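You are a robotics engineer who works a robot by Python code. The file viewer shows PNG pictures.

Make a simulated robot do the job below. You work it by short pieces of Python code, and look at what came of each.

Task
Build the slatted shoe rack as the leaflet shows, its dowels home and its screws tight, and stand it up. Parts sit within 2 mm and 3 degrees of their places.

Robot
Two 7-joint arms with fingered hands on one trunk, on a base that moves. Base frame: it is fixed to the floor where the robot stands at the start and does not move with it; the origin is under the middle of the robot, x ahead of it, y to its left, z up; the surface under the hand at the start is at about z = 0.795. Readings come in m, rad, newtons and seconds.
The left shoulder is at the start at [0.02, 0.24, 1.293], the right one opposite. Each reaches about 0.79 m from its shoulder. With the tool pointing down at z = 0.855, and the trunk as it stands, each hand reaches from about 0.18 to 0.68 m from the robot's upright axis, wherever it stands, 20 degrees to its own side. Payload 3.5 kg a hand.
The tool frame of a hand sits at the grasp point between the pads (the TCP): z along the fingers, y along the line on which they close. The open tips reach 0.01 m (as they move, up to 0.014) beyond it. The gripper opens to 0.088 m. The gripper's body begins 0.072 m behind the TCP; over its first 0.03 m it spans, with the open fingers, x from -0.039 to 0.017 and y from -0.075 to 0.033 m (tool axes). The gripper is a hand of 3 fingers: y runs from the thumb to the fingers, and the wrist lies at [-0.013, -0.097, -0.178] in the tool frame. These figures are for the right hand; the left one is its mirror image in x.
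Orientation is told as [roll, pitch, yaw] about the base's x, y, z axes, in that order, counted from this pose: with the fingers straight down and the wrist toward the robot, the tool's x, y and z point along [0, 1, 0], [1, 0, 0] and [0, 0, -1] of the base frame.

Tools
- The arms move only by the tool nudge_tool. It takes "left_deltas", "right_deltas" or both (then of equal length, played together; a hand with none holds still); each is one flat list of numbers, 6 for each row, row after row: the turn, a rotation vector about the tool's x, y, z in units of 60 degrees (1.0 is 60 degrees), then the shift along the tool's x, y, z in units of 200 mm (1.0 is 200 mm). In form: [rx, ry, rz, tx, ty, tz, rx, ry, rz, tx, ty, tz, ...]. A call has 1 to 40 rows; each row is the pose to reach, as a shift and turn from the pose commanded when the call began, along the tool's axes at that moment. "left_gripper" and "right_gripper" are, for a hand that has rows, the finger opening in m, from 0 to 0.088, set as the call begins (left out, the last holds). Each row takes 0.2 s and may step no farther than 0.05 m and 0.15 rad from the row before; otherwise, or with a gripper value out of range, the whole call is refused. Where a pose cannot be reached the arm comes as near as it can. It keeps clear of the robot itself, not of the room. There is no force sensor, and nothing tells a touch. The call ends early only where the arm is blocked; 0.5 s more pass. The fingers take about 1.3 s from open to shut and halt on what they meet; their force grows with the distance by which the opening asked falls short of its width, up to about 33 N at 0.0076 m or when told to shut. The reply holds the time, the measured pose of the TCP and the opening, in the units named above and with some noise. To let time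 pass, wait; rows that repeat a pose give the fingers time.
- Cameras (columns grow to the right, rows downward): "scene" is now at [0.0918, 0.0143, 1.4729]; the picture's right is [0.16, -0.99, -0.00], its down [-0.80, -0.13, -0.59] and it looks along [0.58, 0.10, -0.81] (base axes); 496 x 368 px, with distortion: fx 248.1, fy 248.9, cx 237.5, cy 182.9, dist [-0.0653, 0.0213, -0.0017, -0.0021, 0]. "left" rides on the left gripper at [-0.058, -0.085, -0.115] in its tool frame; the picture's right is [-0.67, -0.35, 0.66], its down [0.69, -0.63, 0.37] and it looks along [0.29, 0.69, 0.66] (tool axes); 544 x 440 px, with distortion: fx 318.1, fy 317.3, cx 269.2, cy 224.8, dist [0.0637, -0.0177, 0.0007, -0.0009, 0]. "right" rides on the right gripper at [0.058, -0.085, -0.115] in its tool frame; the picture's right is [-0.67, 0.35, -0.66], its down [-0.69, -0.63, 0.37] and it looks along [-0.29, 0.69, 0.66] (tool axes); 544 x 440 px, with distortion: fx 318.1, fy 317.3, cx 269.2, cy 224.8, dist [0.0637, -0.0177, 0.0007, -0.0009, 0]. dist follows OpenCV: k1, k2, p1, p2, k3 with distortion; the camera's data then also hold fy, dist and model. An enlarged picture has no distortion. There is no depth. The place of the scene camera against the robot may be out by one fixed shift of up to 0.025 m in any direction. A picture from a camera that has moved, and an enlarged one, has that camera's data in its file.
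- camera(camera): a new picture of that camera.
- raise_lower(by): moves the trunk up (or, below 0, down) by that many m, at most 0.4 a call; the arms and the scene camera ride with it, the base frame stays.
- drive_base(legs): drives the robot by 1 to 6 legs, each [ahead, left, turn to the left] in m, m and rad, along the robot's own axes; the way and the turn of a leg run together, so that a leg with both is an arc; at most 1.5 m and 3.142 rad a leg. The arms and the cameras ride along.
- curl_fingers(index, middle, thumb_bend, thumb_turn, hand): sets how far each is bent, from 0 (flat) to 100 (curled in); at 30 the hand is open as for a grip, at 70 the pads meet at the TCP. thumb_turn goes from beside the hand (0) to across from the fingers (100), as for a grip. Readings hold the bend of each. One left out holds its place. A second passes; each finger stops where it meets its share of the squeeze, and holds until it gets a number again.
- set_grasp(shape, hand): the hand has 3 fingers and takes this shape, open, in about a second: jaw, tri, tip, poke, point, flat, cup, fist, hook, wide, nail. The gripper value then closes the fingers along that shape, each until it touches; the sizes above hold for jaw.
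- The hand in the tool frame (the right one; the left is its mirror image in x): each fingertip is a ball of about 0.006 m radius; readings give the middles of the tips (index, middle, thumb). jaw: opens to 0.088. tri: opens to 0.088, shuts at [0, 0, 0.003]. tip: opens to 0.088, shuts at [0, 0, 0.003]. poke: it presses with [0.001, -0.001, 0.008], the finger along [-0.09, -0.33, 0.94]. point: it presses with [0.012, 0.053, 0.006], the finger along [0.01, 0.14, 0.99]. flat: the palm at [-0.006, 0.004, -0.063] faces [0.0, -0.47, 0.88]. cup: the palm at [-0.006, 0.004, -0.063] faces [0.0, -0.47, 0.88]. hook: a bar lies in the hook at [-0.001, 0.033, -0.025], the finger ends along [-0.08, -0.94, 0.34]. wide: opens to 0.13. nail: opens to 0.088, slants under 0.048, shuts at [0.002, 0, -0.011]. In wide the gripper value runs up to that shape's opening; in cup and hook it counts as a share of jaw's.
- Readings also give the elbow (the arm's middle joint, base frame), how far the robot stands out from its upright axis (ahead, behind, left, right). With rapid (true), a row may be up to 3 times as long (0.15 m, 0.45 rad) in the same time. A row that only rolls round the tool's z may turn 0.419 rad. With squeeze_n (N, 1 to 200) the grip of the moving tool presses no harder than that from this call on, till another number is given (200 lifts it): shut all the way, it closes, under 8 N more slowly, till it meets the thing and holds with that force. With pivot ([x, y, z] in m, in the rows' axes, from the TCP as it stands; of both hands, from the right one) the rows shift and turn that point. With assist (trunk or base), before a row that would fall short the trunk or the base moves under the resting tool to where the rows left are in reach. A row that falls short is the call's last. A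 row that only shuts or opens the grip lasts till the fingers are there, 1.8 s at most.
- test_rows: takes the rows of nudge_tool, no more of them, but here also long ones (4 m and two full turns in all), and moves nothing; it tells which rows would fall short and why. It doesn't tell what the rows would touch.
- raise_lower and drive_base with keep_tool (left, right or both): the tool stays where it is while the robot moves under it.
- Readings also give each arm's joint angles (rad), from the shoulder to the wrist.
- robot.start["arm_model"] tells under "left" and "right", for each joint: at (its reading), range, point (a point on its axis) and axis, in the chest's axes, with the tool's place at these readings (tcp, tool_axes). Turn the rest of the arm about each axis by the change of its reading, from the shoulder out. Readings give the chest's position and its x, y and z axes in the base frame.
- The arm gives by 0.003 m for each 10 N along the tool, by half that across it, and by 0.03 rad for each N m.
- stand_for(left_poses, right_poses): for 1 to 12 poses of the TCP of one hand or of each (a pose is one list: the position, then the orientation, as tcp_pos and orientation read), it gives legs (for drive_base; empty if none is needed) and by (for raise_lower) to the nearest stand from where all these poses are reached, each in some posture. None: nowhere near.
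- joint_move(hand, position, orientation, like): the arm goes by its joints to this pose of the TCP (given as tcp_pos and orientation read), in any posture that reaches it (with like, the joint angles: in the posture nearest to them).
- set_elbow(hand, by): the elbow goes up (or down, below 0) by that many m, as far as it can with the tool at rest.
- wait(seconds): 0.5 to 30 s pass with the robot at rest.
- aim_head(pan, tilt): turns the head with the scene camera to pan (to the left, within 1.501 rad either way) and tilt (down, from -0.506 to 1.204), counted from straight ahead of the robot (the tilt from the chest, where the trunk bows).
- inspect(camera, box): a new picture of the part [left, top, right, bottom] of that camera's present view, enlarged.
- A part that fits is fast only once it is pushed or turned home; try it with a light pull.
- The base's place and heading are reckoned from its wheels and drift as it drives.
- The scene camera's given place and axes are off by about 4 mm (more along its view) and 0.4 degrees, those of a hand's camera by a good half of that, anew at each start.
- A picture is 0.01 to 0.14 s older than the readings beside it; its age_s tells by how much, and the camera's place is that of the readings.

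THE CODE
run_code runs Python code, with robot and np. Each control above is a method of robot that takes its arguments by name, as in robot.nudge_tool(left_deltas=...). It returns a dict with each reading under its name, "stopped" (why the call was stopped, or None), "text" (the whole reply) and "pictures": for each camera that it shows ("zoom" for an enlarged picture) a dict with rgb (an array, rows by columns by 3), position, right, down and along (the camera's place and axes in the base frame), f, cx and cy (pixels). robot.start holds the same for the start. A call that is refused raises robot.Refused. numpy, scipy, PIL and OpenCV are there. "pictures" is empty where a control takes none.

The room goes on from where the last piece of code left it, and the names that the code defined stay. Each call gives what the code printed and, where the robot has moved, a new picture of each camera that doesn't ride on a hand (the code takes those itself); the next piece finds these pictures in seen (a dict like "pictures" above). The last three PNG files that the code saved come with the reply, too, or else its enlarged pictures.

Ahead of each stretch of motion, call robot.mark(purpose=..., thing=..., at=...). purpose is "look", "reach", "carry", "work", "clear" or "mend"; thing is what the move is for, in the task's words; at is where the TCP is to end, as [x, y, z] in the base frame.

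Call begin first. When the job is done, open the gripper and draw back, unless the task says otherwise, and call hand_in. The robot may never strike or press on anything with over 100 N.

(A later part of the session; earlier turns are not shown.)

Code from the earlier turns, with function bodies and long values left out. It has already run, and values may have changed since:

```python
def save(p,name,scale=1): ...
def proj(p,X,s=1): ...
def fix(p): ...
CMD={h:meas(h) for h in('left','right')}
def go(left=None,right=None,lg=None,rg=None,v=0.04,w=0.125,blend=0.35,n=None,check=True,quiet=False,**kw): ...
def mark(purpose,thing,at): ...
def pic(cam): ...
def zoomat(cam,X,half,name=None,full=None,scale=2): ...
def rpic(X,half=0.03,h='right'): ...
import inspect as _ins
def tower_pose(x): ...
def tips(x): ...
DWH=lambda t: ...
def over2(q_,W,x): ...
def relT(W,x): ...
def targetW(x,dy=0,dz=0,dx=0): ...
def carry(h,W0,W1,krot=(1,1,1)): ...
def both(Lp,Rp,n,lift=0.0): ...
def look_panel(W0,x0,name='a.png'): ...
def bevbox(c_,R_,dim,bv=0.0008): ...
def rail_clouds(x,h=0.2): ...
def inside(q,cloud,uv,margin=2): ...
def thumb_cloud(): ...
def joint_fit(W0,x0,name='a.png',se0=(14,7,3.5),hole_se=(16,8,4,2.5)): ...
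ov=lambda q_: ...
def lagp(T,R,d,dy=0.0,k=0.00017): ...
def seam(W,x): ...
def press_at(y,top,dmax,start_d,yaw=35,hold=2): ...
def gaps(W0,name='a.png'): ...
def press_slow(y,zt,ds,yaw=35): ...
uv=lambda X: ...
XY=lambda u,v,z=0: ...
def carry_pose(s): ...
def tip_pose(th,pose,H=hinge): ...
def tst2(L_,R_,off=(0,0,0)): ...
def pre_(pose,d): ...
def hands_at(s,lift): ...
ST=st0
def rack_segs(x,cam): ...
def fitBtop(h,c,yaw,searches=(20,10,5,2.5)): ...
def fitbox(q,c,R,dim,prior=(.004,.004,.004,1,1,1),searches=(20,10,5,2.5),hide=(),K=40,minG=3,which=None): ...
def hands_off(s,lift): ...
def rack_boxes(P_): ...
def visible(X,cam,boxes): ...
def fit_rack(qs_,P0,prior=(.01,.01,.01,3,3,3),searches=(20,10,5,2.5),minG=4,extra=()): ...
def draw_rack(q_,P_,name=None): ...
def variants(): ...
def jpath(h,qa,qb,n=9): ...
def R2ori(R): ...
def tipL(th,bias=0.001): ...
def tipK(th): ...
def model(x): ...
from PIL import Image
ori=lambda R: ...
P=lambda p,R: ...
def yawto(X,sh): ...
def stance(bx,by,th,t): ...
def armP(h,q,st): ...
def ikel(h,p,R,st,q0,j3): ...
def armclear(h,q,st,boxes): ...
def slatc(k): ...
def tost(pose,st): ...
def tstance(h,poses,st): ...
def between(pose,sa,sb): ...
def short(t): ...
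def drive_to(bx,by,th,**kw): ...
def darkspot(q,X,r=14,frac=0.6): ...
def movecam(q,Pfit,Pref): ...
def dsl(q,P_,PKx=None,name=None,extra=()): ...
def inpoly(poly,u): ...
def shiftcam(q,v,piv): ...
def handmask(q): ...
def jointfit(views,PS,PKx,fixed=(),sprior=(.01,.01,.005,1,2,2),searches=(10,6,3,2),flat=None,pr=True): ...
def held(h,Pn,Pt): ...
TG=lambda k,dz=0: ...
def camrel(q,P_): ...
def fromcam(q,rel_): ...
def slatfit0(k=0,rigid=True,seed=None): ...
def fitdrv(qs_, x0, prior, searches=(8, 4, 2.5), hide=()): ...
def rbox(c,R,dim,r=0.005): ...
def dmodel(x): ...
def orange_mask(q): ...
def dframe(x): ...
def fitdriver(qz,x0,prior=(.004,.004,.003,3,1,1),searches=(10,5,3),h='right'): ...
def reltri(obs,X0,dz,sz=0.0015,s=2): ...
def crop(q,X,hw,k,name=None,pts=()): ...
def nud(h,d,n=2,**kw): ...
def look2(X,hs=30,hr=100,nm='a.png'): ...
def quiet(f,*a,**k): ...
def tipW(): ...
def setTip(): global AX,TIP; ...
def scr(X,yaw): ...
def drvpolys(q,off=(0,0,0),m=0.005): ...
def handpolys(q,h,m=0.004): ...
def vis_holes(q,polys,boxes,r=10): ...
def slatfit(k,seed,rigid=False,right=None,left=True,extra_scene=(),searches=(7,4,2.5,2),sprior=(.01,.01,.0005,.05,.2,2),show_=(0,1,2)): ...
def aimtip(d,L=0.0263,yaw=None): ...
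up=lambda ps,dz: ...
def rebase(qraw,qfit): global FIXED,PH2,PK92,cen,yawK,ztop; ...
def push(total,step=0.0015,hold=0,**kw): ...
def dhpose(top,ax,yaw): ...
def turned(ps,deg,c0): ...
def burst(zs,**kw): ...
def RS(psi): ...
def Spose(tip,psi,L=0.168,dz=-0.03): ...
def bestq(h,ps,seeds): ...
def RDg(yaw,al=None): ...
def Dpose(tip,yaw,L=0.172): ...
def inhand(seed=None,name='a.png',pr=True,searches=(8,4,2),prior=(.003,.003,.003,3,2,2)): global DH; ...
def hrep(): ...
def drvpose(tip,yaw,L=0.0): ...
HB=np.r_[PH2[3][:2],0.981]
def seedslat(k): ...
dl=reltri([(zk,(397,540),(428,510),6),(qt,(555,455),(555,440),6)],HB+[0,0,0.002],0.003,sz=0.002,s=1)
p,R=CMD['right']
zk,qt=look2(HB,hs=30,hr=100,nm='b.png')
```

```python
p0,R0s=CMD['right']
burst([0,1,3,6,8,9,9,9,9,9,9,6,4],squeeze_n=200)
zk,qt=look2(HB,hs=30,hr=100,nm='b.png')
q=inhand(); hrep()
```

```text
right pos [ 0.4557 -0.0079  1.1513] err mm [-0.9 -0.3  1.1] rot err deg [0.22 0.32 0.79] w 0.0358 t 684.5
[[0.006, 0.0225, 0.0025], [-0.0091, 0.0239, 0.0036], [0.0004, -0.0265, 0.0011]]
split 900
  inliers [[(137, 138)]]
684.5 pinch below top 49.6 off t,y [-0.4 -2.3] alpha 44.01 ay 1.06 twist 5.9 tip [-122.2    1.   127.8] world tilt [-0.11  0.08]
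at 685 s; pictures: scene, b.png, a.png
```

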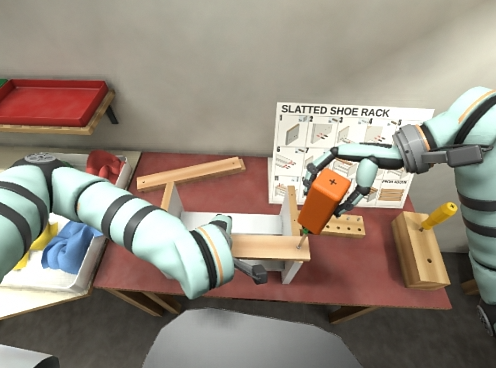

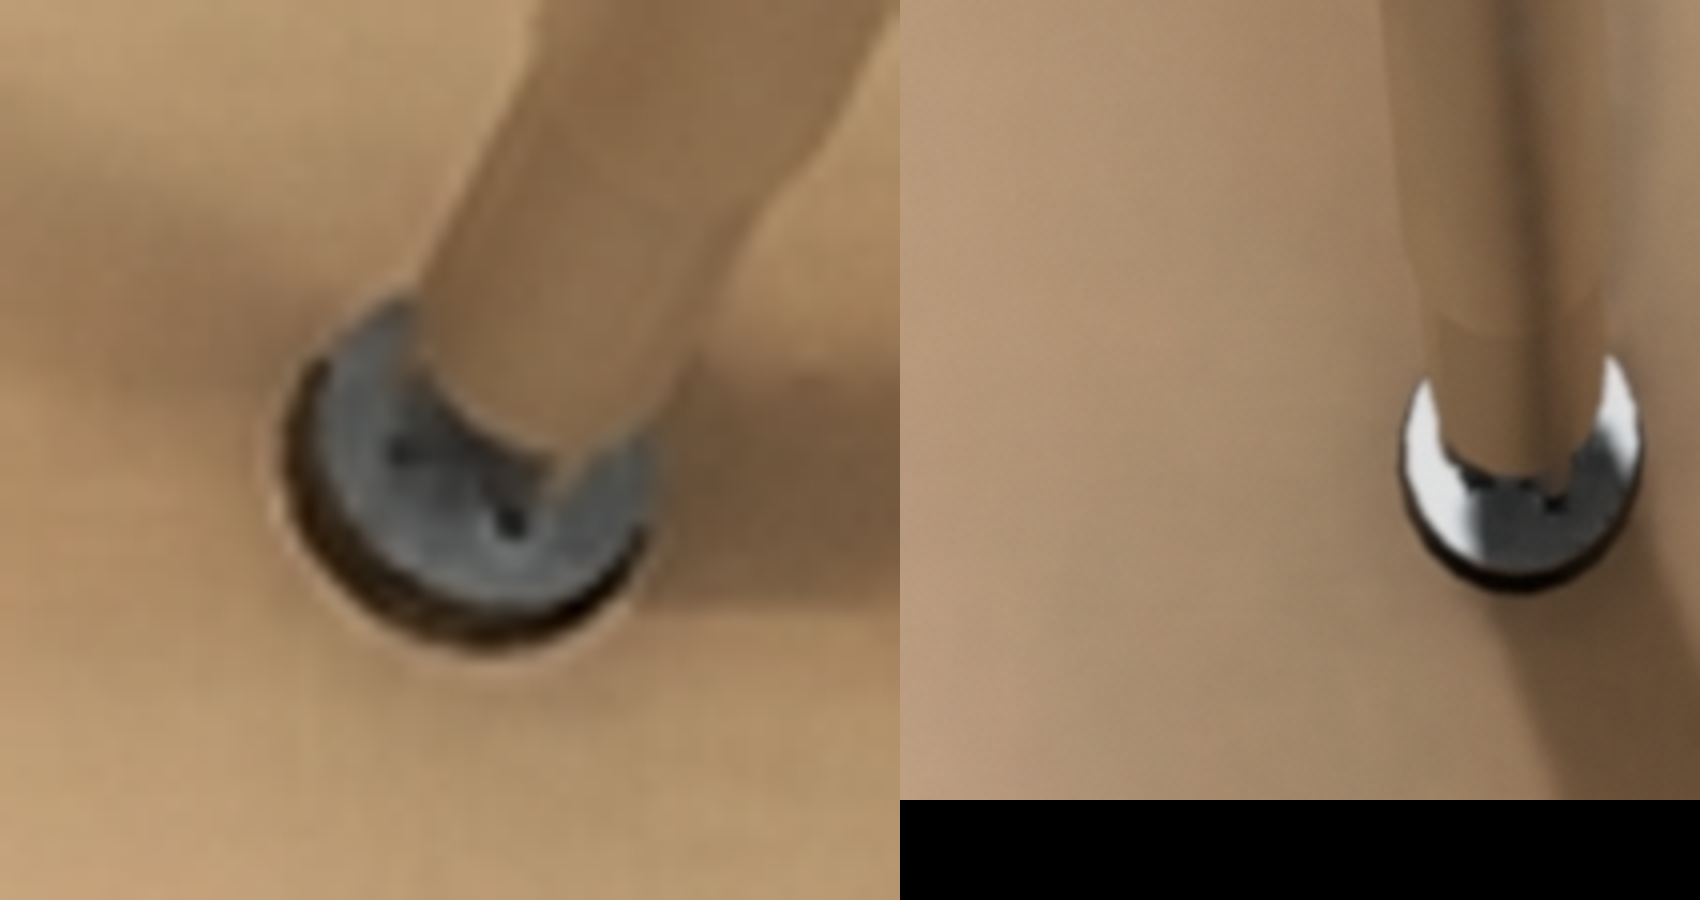

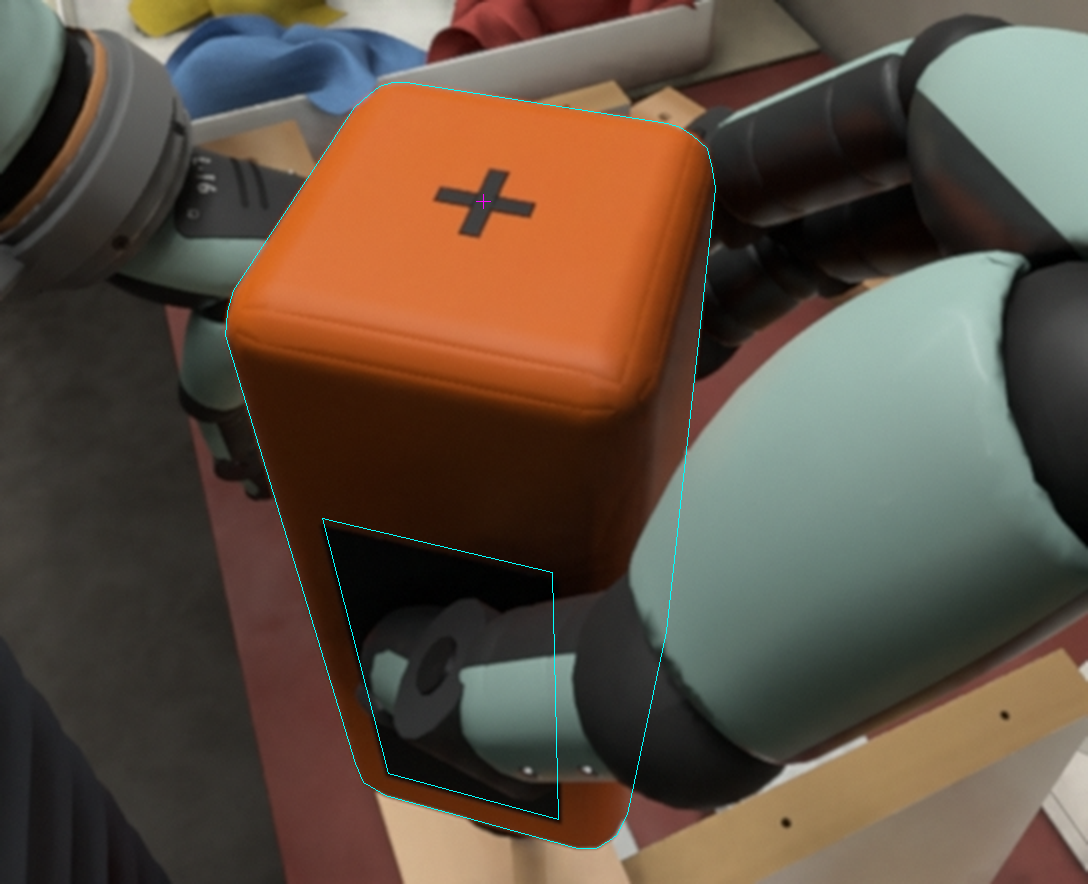

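```python
burst([7,10,11,11,11,11,11.5,11.5,11.5,12,12,12,12,12,8,5.5])
zk,qt=look2(HB,hs=30,hr=100,nm='b.png')
q=inhand(); hrep()
```

```text
right pos [ 0.4557 -0.0082  1.1499] err mm [-0.9 -0.6  1.2] rot err deg [0.18 0.28 0.73] w 0.0359 t 688.0
[[0.006, 0.0225, 0.0025], [-0.0096, 0.0242, 0.0045], [-0.0008, -0.0275, 0.0025]]
split 900
  inliers [[(127, 129)]]
688.0 pinch below top 49.9 off t,y [-0.5 -2.3] alpha 43.58 ay 0.67 twist 5.8 tip [-121.1   -0.3  128.4] world tilt [-0.7   0.16]
at 688 s; pictures: scene, b.png, a.png
```

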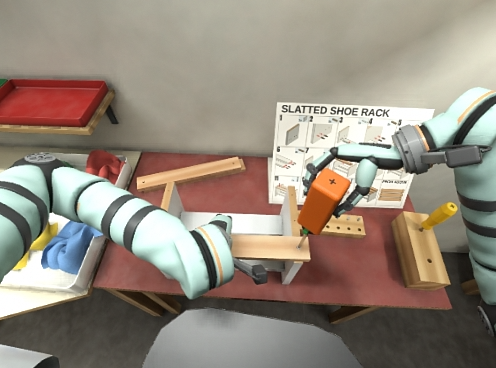

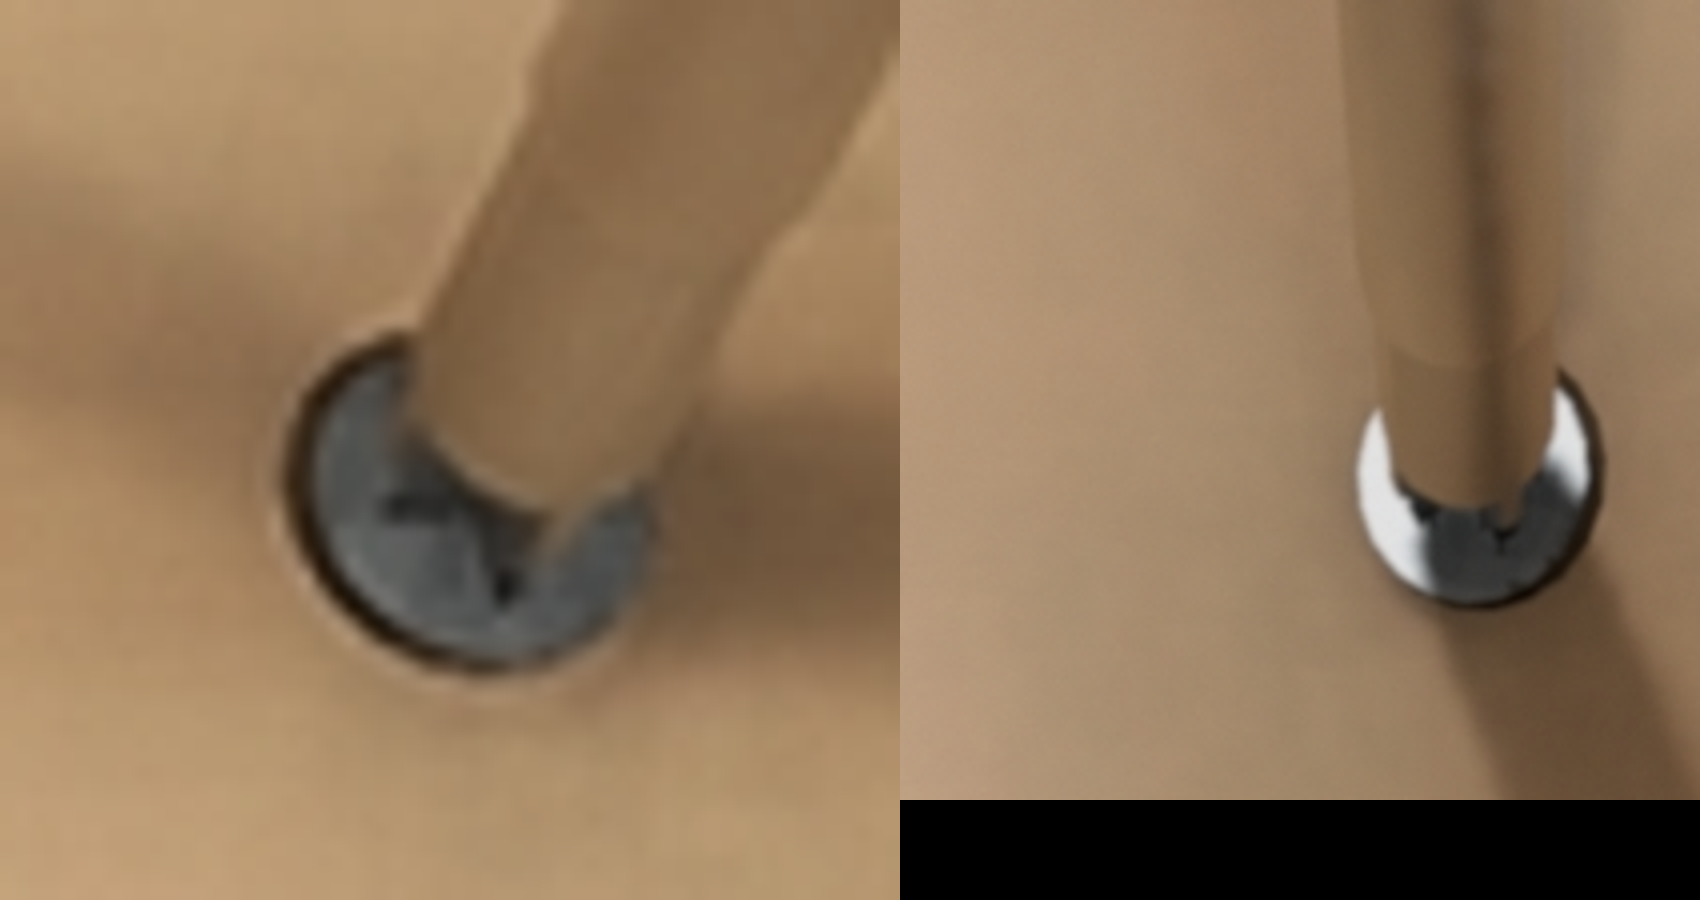

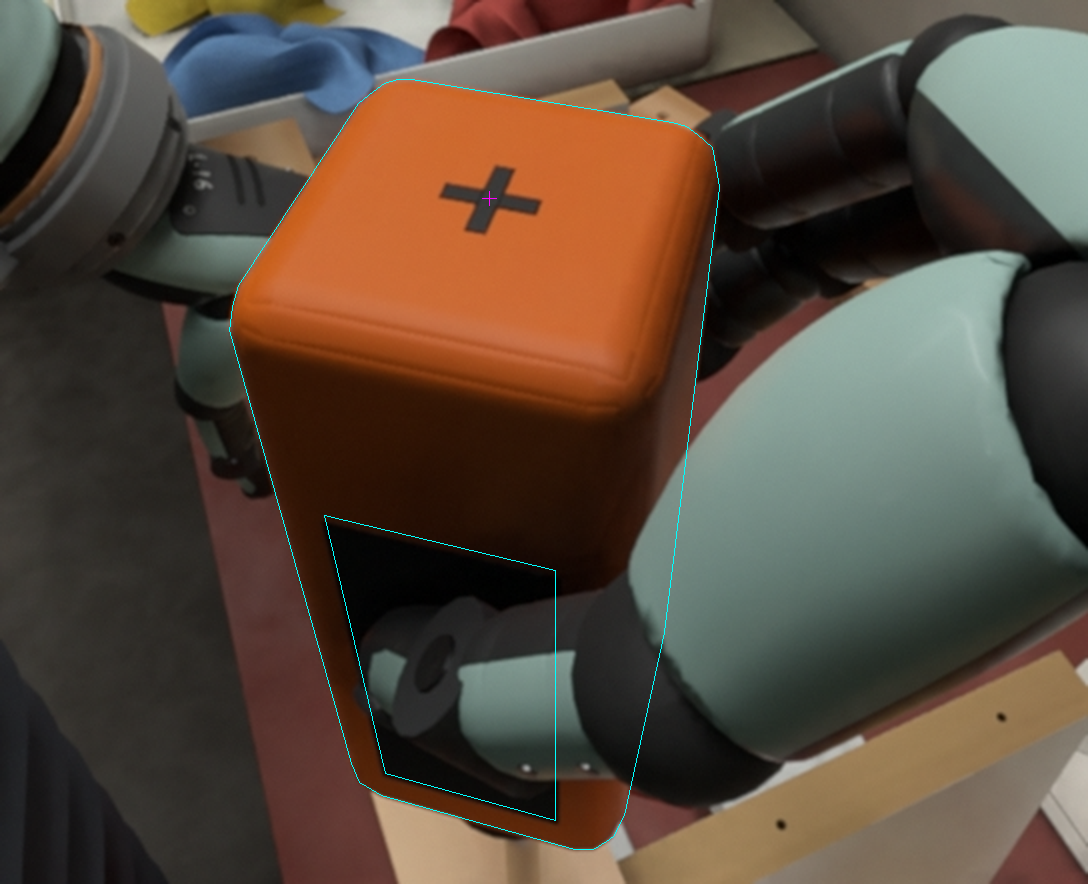

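```python
zc0=zoomat('scene',HB+[0,0,0.05],0.06)
burst([8,11,12.5,12.5,12.5,12.5,12.5,12.5,9,5.5])
zc1=zoomat('scene',HB+[0,0,0.05],0.06)
zk,qt=look2(HB,hs=30,hr=100,nm='b.png')
q=inhand(); hrep()
a,b=Image.fromarray(zc0['rgb']),Image.fromarray(zc1['rgb']); M=Image.new('RGB',(a.width+b.width,a.height)); M.paste(a,(0,0)); M.paste(b,(a.width,0)); M.thumbnail((1800,900)); M.save('c.png')
```

```text
right pos [ 0.456  -0.0073  1.1501] err mm [-0.6  0.3  1.4] rot err deg [0.01 0.3  0.74] w 0.0357 t 690.4
[[0.006, 0.0225, 0.0025], [-0.0084, 0.0245, 0.0028], [-0.0008, -0.0275, 0.0025]]
split 900
  inliers [[(141, 142)]]
690.4 pinch below top 50.1 off t,y [-1.  -2.2] alpha 43.43 ay 0.66 twist 7.1 tip [-121.    -0.2  128.3] world tilt [-0.79  0.26]
at 690 s; pictures: scene, b.png, a.png, c.png
```

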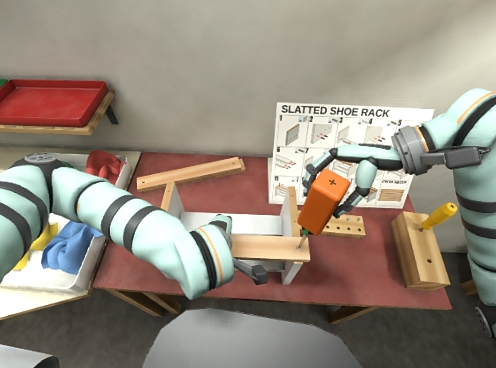

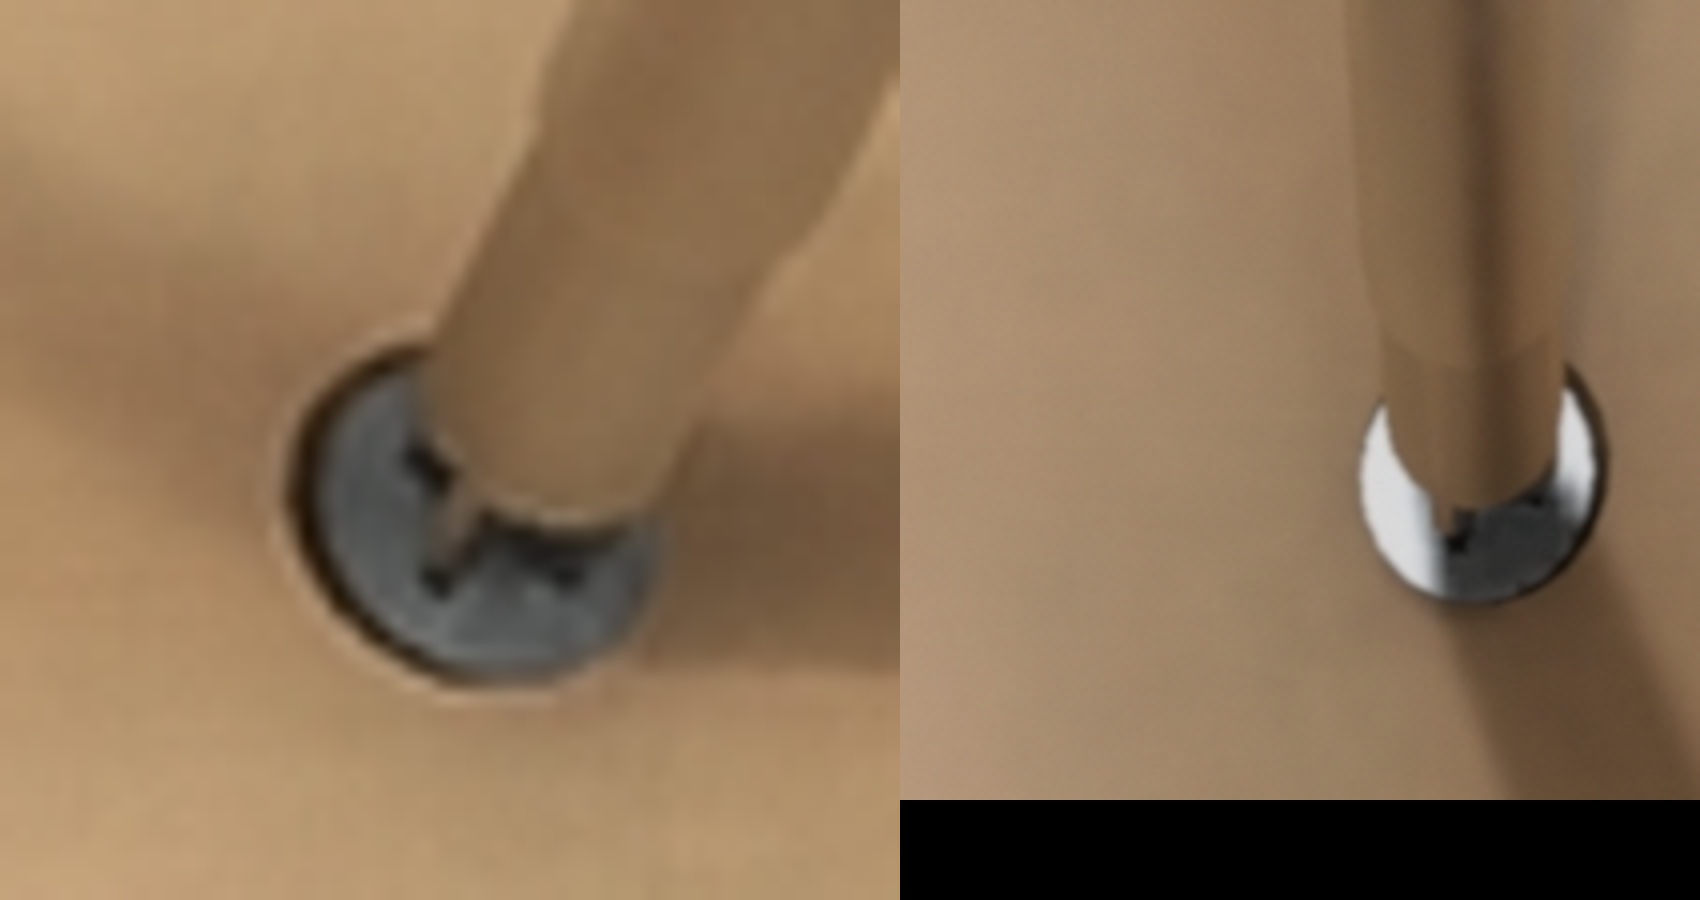

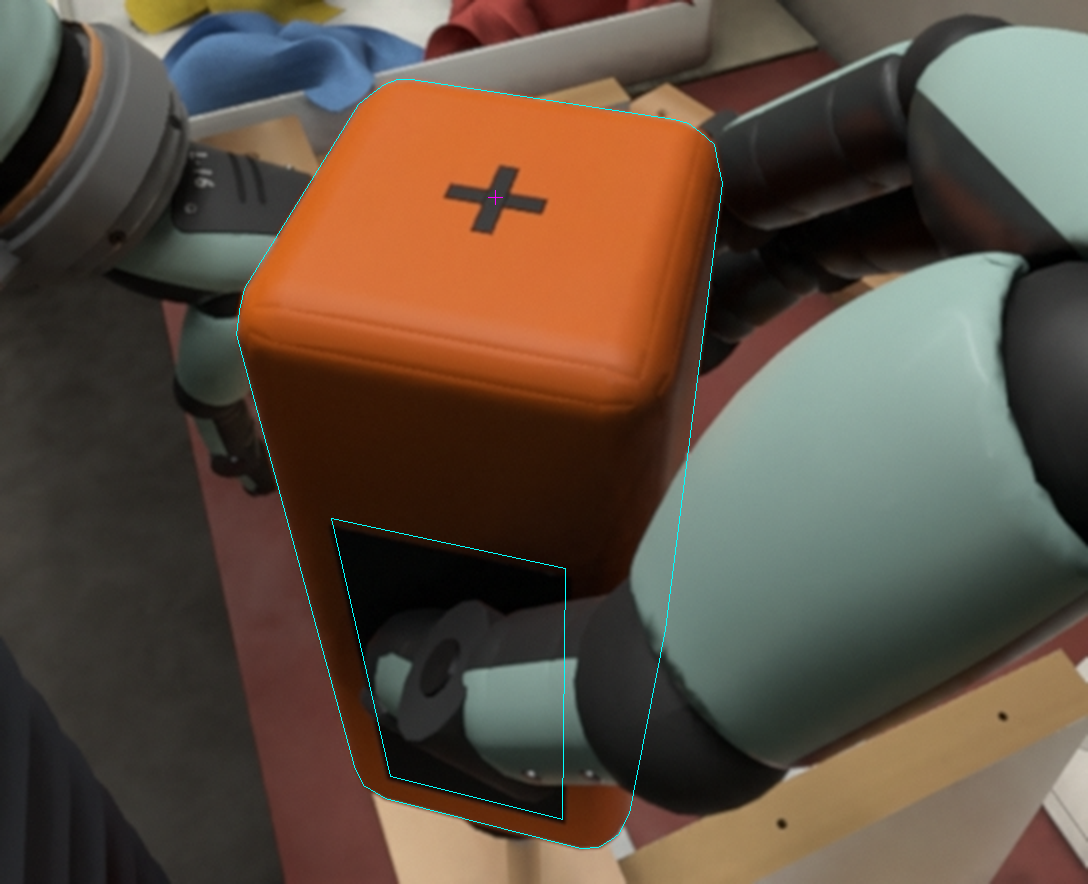

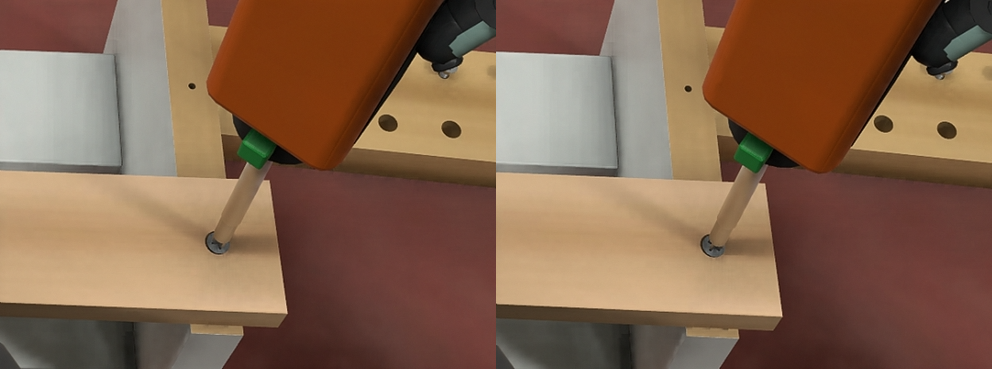

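```python
def strip(qs,nm='c.png',W=1800):
    ims=[Image.fromarray(q['rgb']) for q in qs]; w=W//len(ims); ims=[i.resize((w,int(i.height*w/i.width)),Image.LANCZOS) for i in ims]
    M=Image.new('RGB',(w*len(ims),max(i.height for i in ims))); [M.paste(i,(k*w,0)) for k,i in enumerate(ims)]; M.save(nm)
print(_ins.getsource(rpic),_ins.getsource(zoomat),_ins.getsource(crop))
qs=[zoomat('scene',HB,0.03)]
burst([8,11,13,13,13]); qs.append(zoomat('scene',HB,0.03)); 
burst([13,13]); qs.append(zoomat('scene',HB,0.03)); 
burst([13,9,5.5]); qs.append(zoomat('scene',HB,0.03))
strip([crop(q,HB,25,9) for q in qs])
q=inhand(); hrep()
```

```text
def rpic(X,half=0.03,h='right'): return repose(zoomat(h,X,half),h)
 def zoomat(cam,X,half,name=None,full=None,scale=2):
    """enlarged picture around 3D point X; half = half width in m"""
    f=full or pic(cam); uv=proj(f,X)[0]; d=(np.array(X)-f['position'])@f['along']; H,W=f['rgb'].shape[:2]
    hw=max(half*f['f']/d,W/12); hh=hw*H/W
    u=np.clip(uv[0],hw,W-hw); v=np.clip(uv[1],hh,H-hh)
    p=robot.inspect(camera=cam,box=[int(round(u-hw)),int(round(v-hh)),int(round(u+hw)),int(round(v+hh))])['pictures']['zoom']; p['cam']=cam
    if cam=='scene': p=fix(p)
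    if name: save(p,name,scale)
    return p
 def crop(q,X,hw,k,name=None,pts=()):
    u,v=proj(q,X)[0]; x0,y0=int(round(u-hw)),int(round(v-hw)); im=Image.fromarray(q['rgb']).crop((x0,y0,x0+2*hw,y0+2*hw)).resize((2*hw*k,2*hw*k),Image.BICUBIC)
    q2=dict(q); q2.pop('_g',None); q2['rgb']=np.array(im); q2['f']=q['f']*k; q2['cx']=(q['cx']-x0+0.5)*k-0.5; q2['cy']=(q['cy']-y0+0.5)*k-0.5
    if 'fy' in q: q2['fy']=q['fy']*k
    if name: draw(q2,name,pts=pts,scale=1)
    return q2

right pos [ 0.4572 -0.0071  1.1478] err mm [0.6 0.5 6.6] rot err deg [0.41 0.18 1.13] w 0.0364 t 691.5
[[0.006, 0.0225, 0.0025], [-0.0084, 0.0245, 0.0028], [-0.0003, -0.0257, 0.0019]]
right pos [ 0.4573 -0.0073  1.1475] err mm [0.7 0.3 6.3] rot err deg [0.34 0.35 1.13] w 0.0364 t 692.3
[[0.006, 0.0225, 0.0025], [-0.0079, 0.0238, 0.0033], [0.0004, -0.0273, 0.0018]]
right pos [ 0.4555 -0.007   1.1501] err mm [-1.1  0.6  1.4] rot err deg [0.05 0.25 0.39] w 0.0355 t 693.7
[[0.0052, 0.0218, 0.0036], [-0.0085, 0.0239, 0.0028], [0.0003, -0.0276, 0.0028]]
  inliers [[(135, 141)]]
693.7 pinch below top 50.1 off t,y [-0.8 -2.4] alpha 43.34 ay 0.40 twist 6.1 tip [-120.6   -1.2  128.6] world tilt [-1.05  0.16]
at 694 s; pictures: scene, c.png, a.png
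```

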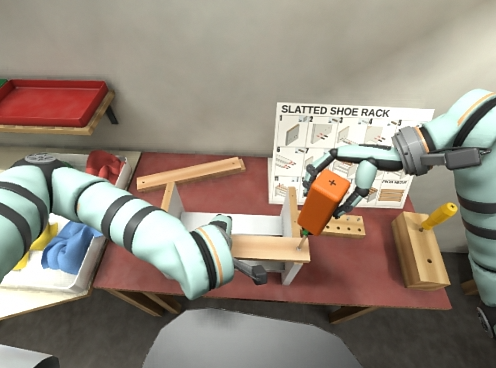

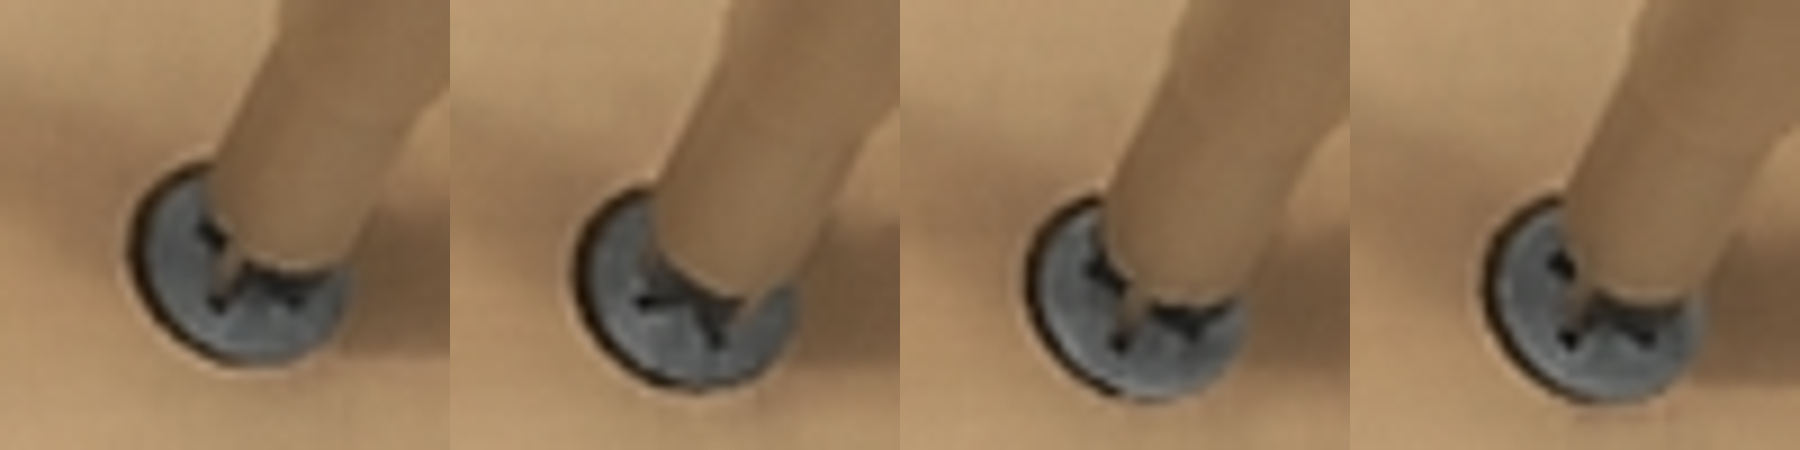

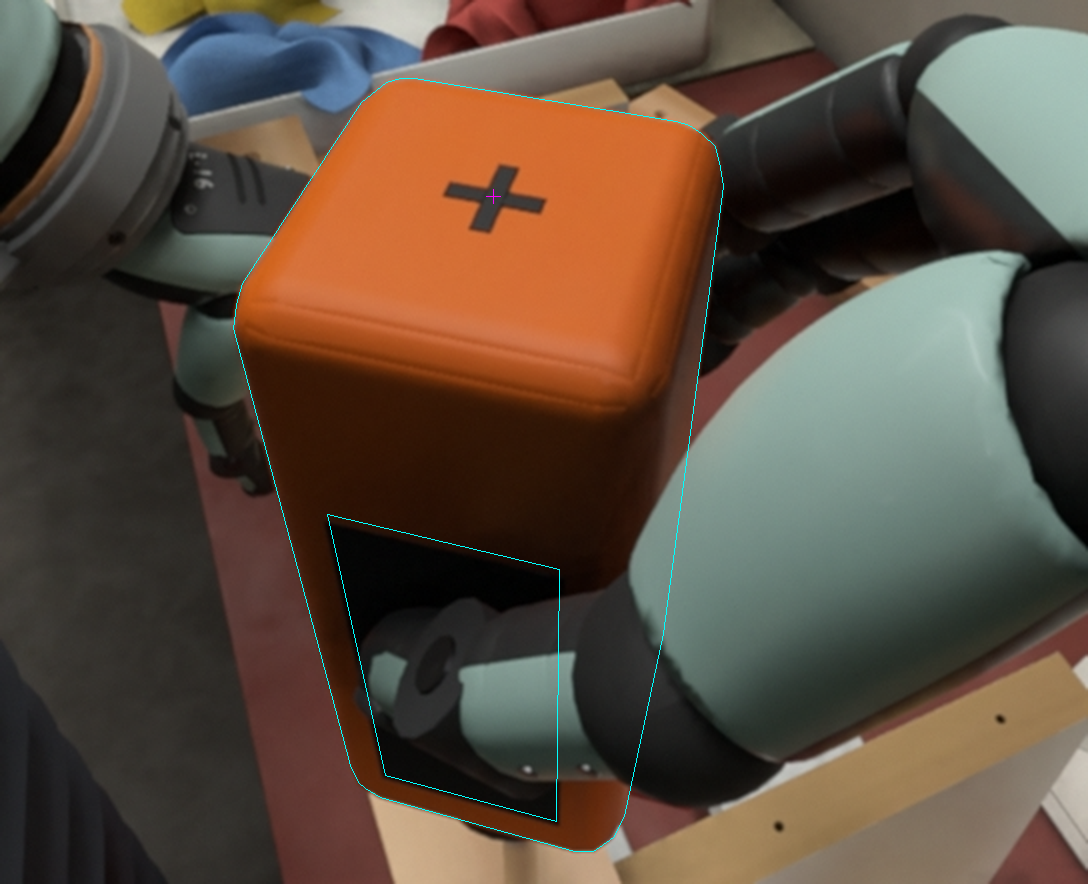

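```python
zc2=zoomat('scene',HB+[0,0,0.05],0.06)
import cv2
def shift(qa,qb,box):
    x0,y0,x1,y1=box; A=cv2.cvtColor(qa['rgb'],cv2.COLOR_RGB2GRAY).astype(np.float32); B=cv2.cvtColor(qb['rgb'],cv2.COLOR_RGB2GRAY).astype(np.float32)
    T=A[y0:y1,x0:x1]; m=12; S=B[max(0,y0-m):y1+m,max(0,x0-m):x1+m]; r=cv2.matchTemplate(S,T,cv2.TM_CCOEFF_NORMED); r2=cv2.resize(r,None,fx=10,fy=10,interpolation=cv2.INTER_CUBIC); j,i=np.unravel_index(r2.argmax(),r2.shape)
    return np.round([(i+.5)/10-.5-(x0-max(0,x0-m)),(j+.5)/10-.5-(y0-max(0,y0-m)),r2.max()],2)
for nm,b in dict(pilot=(178,72,204,100),blockhole=(372,108,402,140),slatcorner=(262,295,300,335),panelcorner=(215,322,255,350),rail=(100,150,135,172)).items():
    print(nm,shift(zc0,zc1,b),shift(zc0,zc2,b))
for z in (zc0,zc1,zc2): print(z['position'],z['along'],z['cx'],z['cy'],z['f'],proj(z,HB))
strip([zc0,zc1,zc2],'c.png')
zk,qt=look2(HB,hs=30,hr=100,nm='b.png')
pl=pic('left'); save(pl,'a.png',2)
print(ST['left_tcp_pos'],CMD['left'][0])
```

```text
pilot [0.15 2.65 1.  ] [1.15 5.35 1.  ]
blockhole [0.25 1.25 0.96] [1.35 2.15 0.88]
slatcorner [-0.95  3.15  1.  ] [-1.15  7.45  1.  ]
panelcorner [-0.55  3.05  0.99] [-0.45  6.55  0.99]
rail [0.25 2.35 0.99] [1.25 4.45 0.99]
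[0.2634 0.1281 1.4635] [ 0.5889 -0.0256 -0.8079] -141.2 -133.6 1434.7 [[215.6673 239.7915]]
[0.2635 0.128  1.464 ] [ 0.589  -0.0256 -0.8078] -141.2 -133.6 1434.7 [[215.2697 240.8703]]
[0.2638 0.128  1.464 ] [ 0.5888 -0.0256 -0.8079] -141.2 -133.6 1434.7 [[215.3996 241.2507]]
split 900
[0.4635, 0.1454, 0.9764] [0.4638 0.1439 0.9747]
at 694 s; pictures: c.png, b.png, a.png
```

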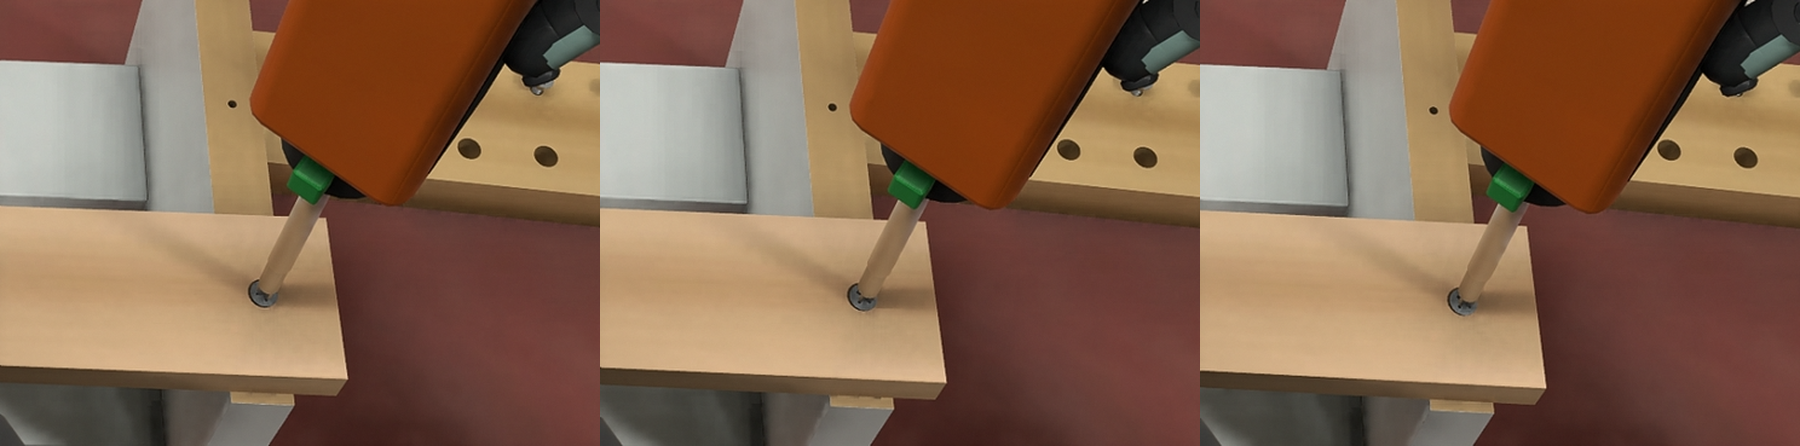

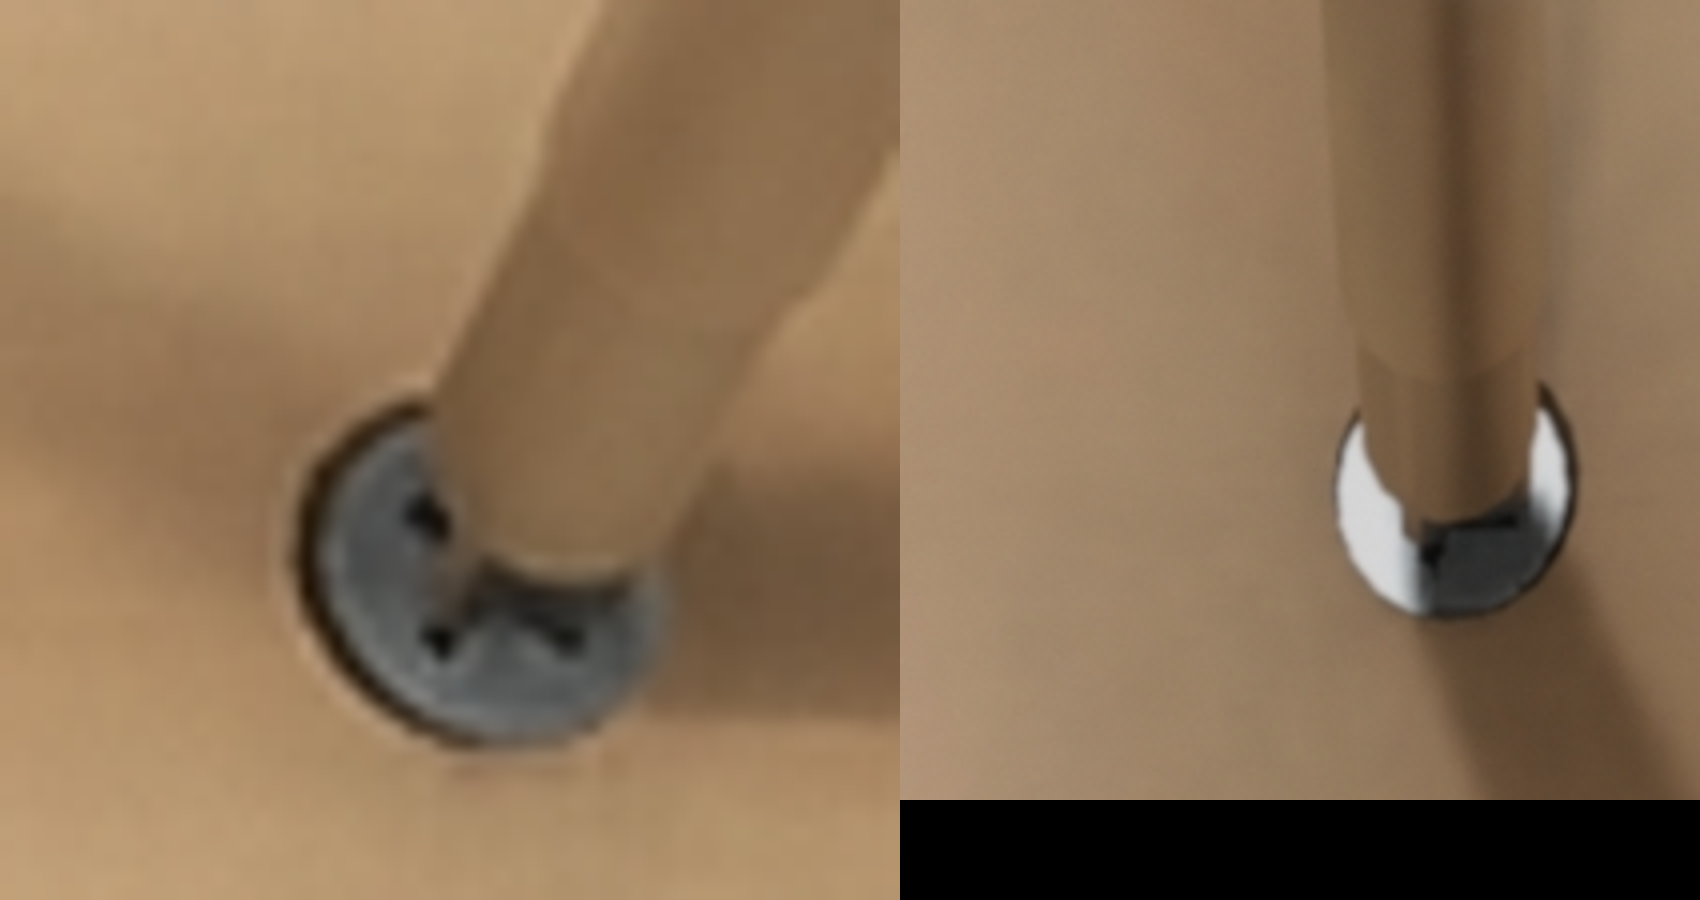

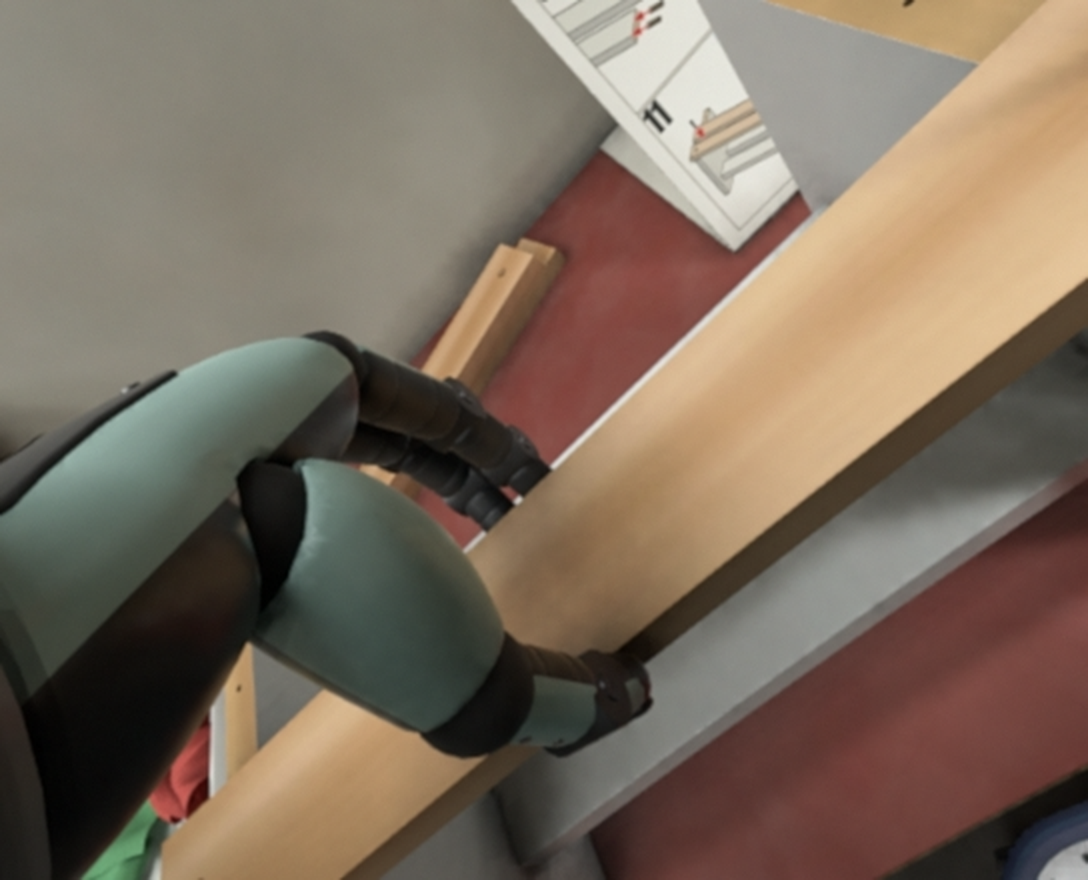

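```python
def series(X,n,cam='scene',half=0.03,dt=0.0):
    import time
    f=pic(cam); uv=proj(f,X)[0]; H,W=f['rgb'].shape[:2]; hw=W/12; hh=hw*H/W
    box=[int(round(uv[0]-hw)),int(round(uv[1]-hh)),int(round(uv[0]+hw)),int(round(uv[1]+hh))]
    def take():
        out=[]
        for i in range(n):
            r=robot.inspect(camera=cam,box=box); p=r['pictures']['zoom']; p['cam']=cam; p=fix(p); p['t']=r.get('clock'); out.append(p)
            if dt: time.sleep(dt)
        return out
    return take
Xh=HB+[-0.0025,0,0]
tk=series(Xh,6,dt=0.1)
q0=zoomat('scene',Xh,0.03)
burst([8,11,13,13]); qs=tk(); burst([9,5.5]); q1=zoomat('scene',Xh,0.03)
print([ (q['t'],q.get('age_s')) for q in qs])
al=[crop(q,Xh,22,10) for q in [q0]+qs+[q1]]
strip(al[:4],'b.png'); strip(al[4:],'c.png')
```

```text
right pos [ 0.4565 -0.0077  1.1468] err mm [-0.1 -0.1  5.6] rot err deg [0.37 0.23 0.96] w 0.0358 t 695.0
[[0.0057, 0.0225, 0.0028], [-0.0095, 0.0245, 0.0038], [-0.0002, -0.0265, 0.0017]]
right pos [ 0.455  -0.0072  1.1492] err mm [-1.6  0.4  0.5] rot err deg [0.07 0.41 0.62] w 0.036 t 695.9
[[0.0049, 0.0219, 0.0033], [-0.0095, 0.0245, 0.0038], [0.0004, -0.0266, 0.0032]]
[(None, 0.031), (None, 0.031), (None, 0.031), (None, 0.031), (None, 0.031), (None, 0.031)]
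at 696 s; pictures: scene, b.png, c.png
```

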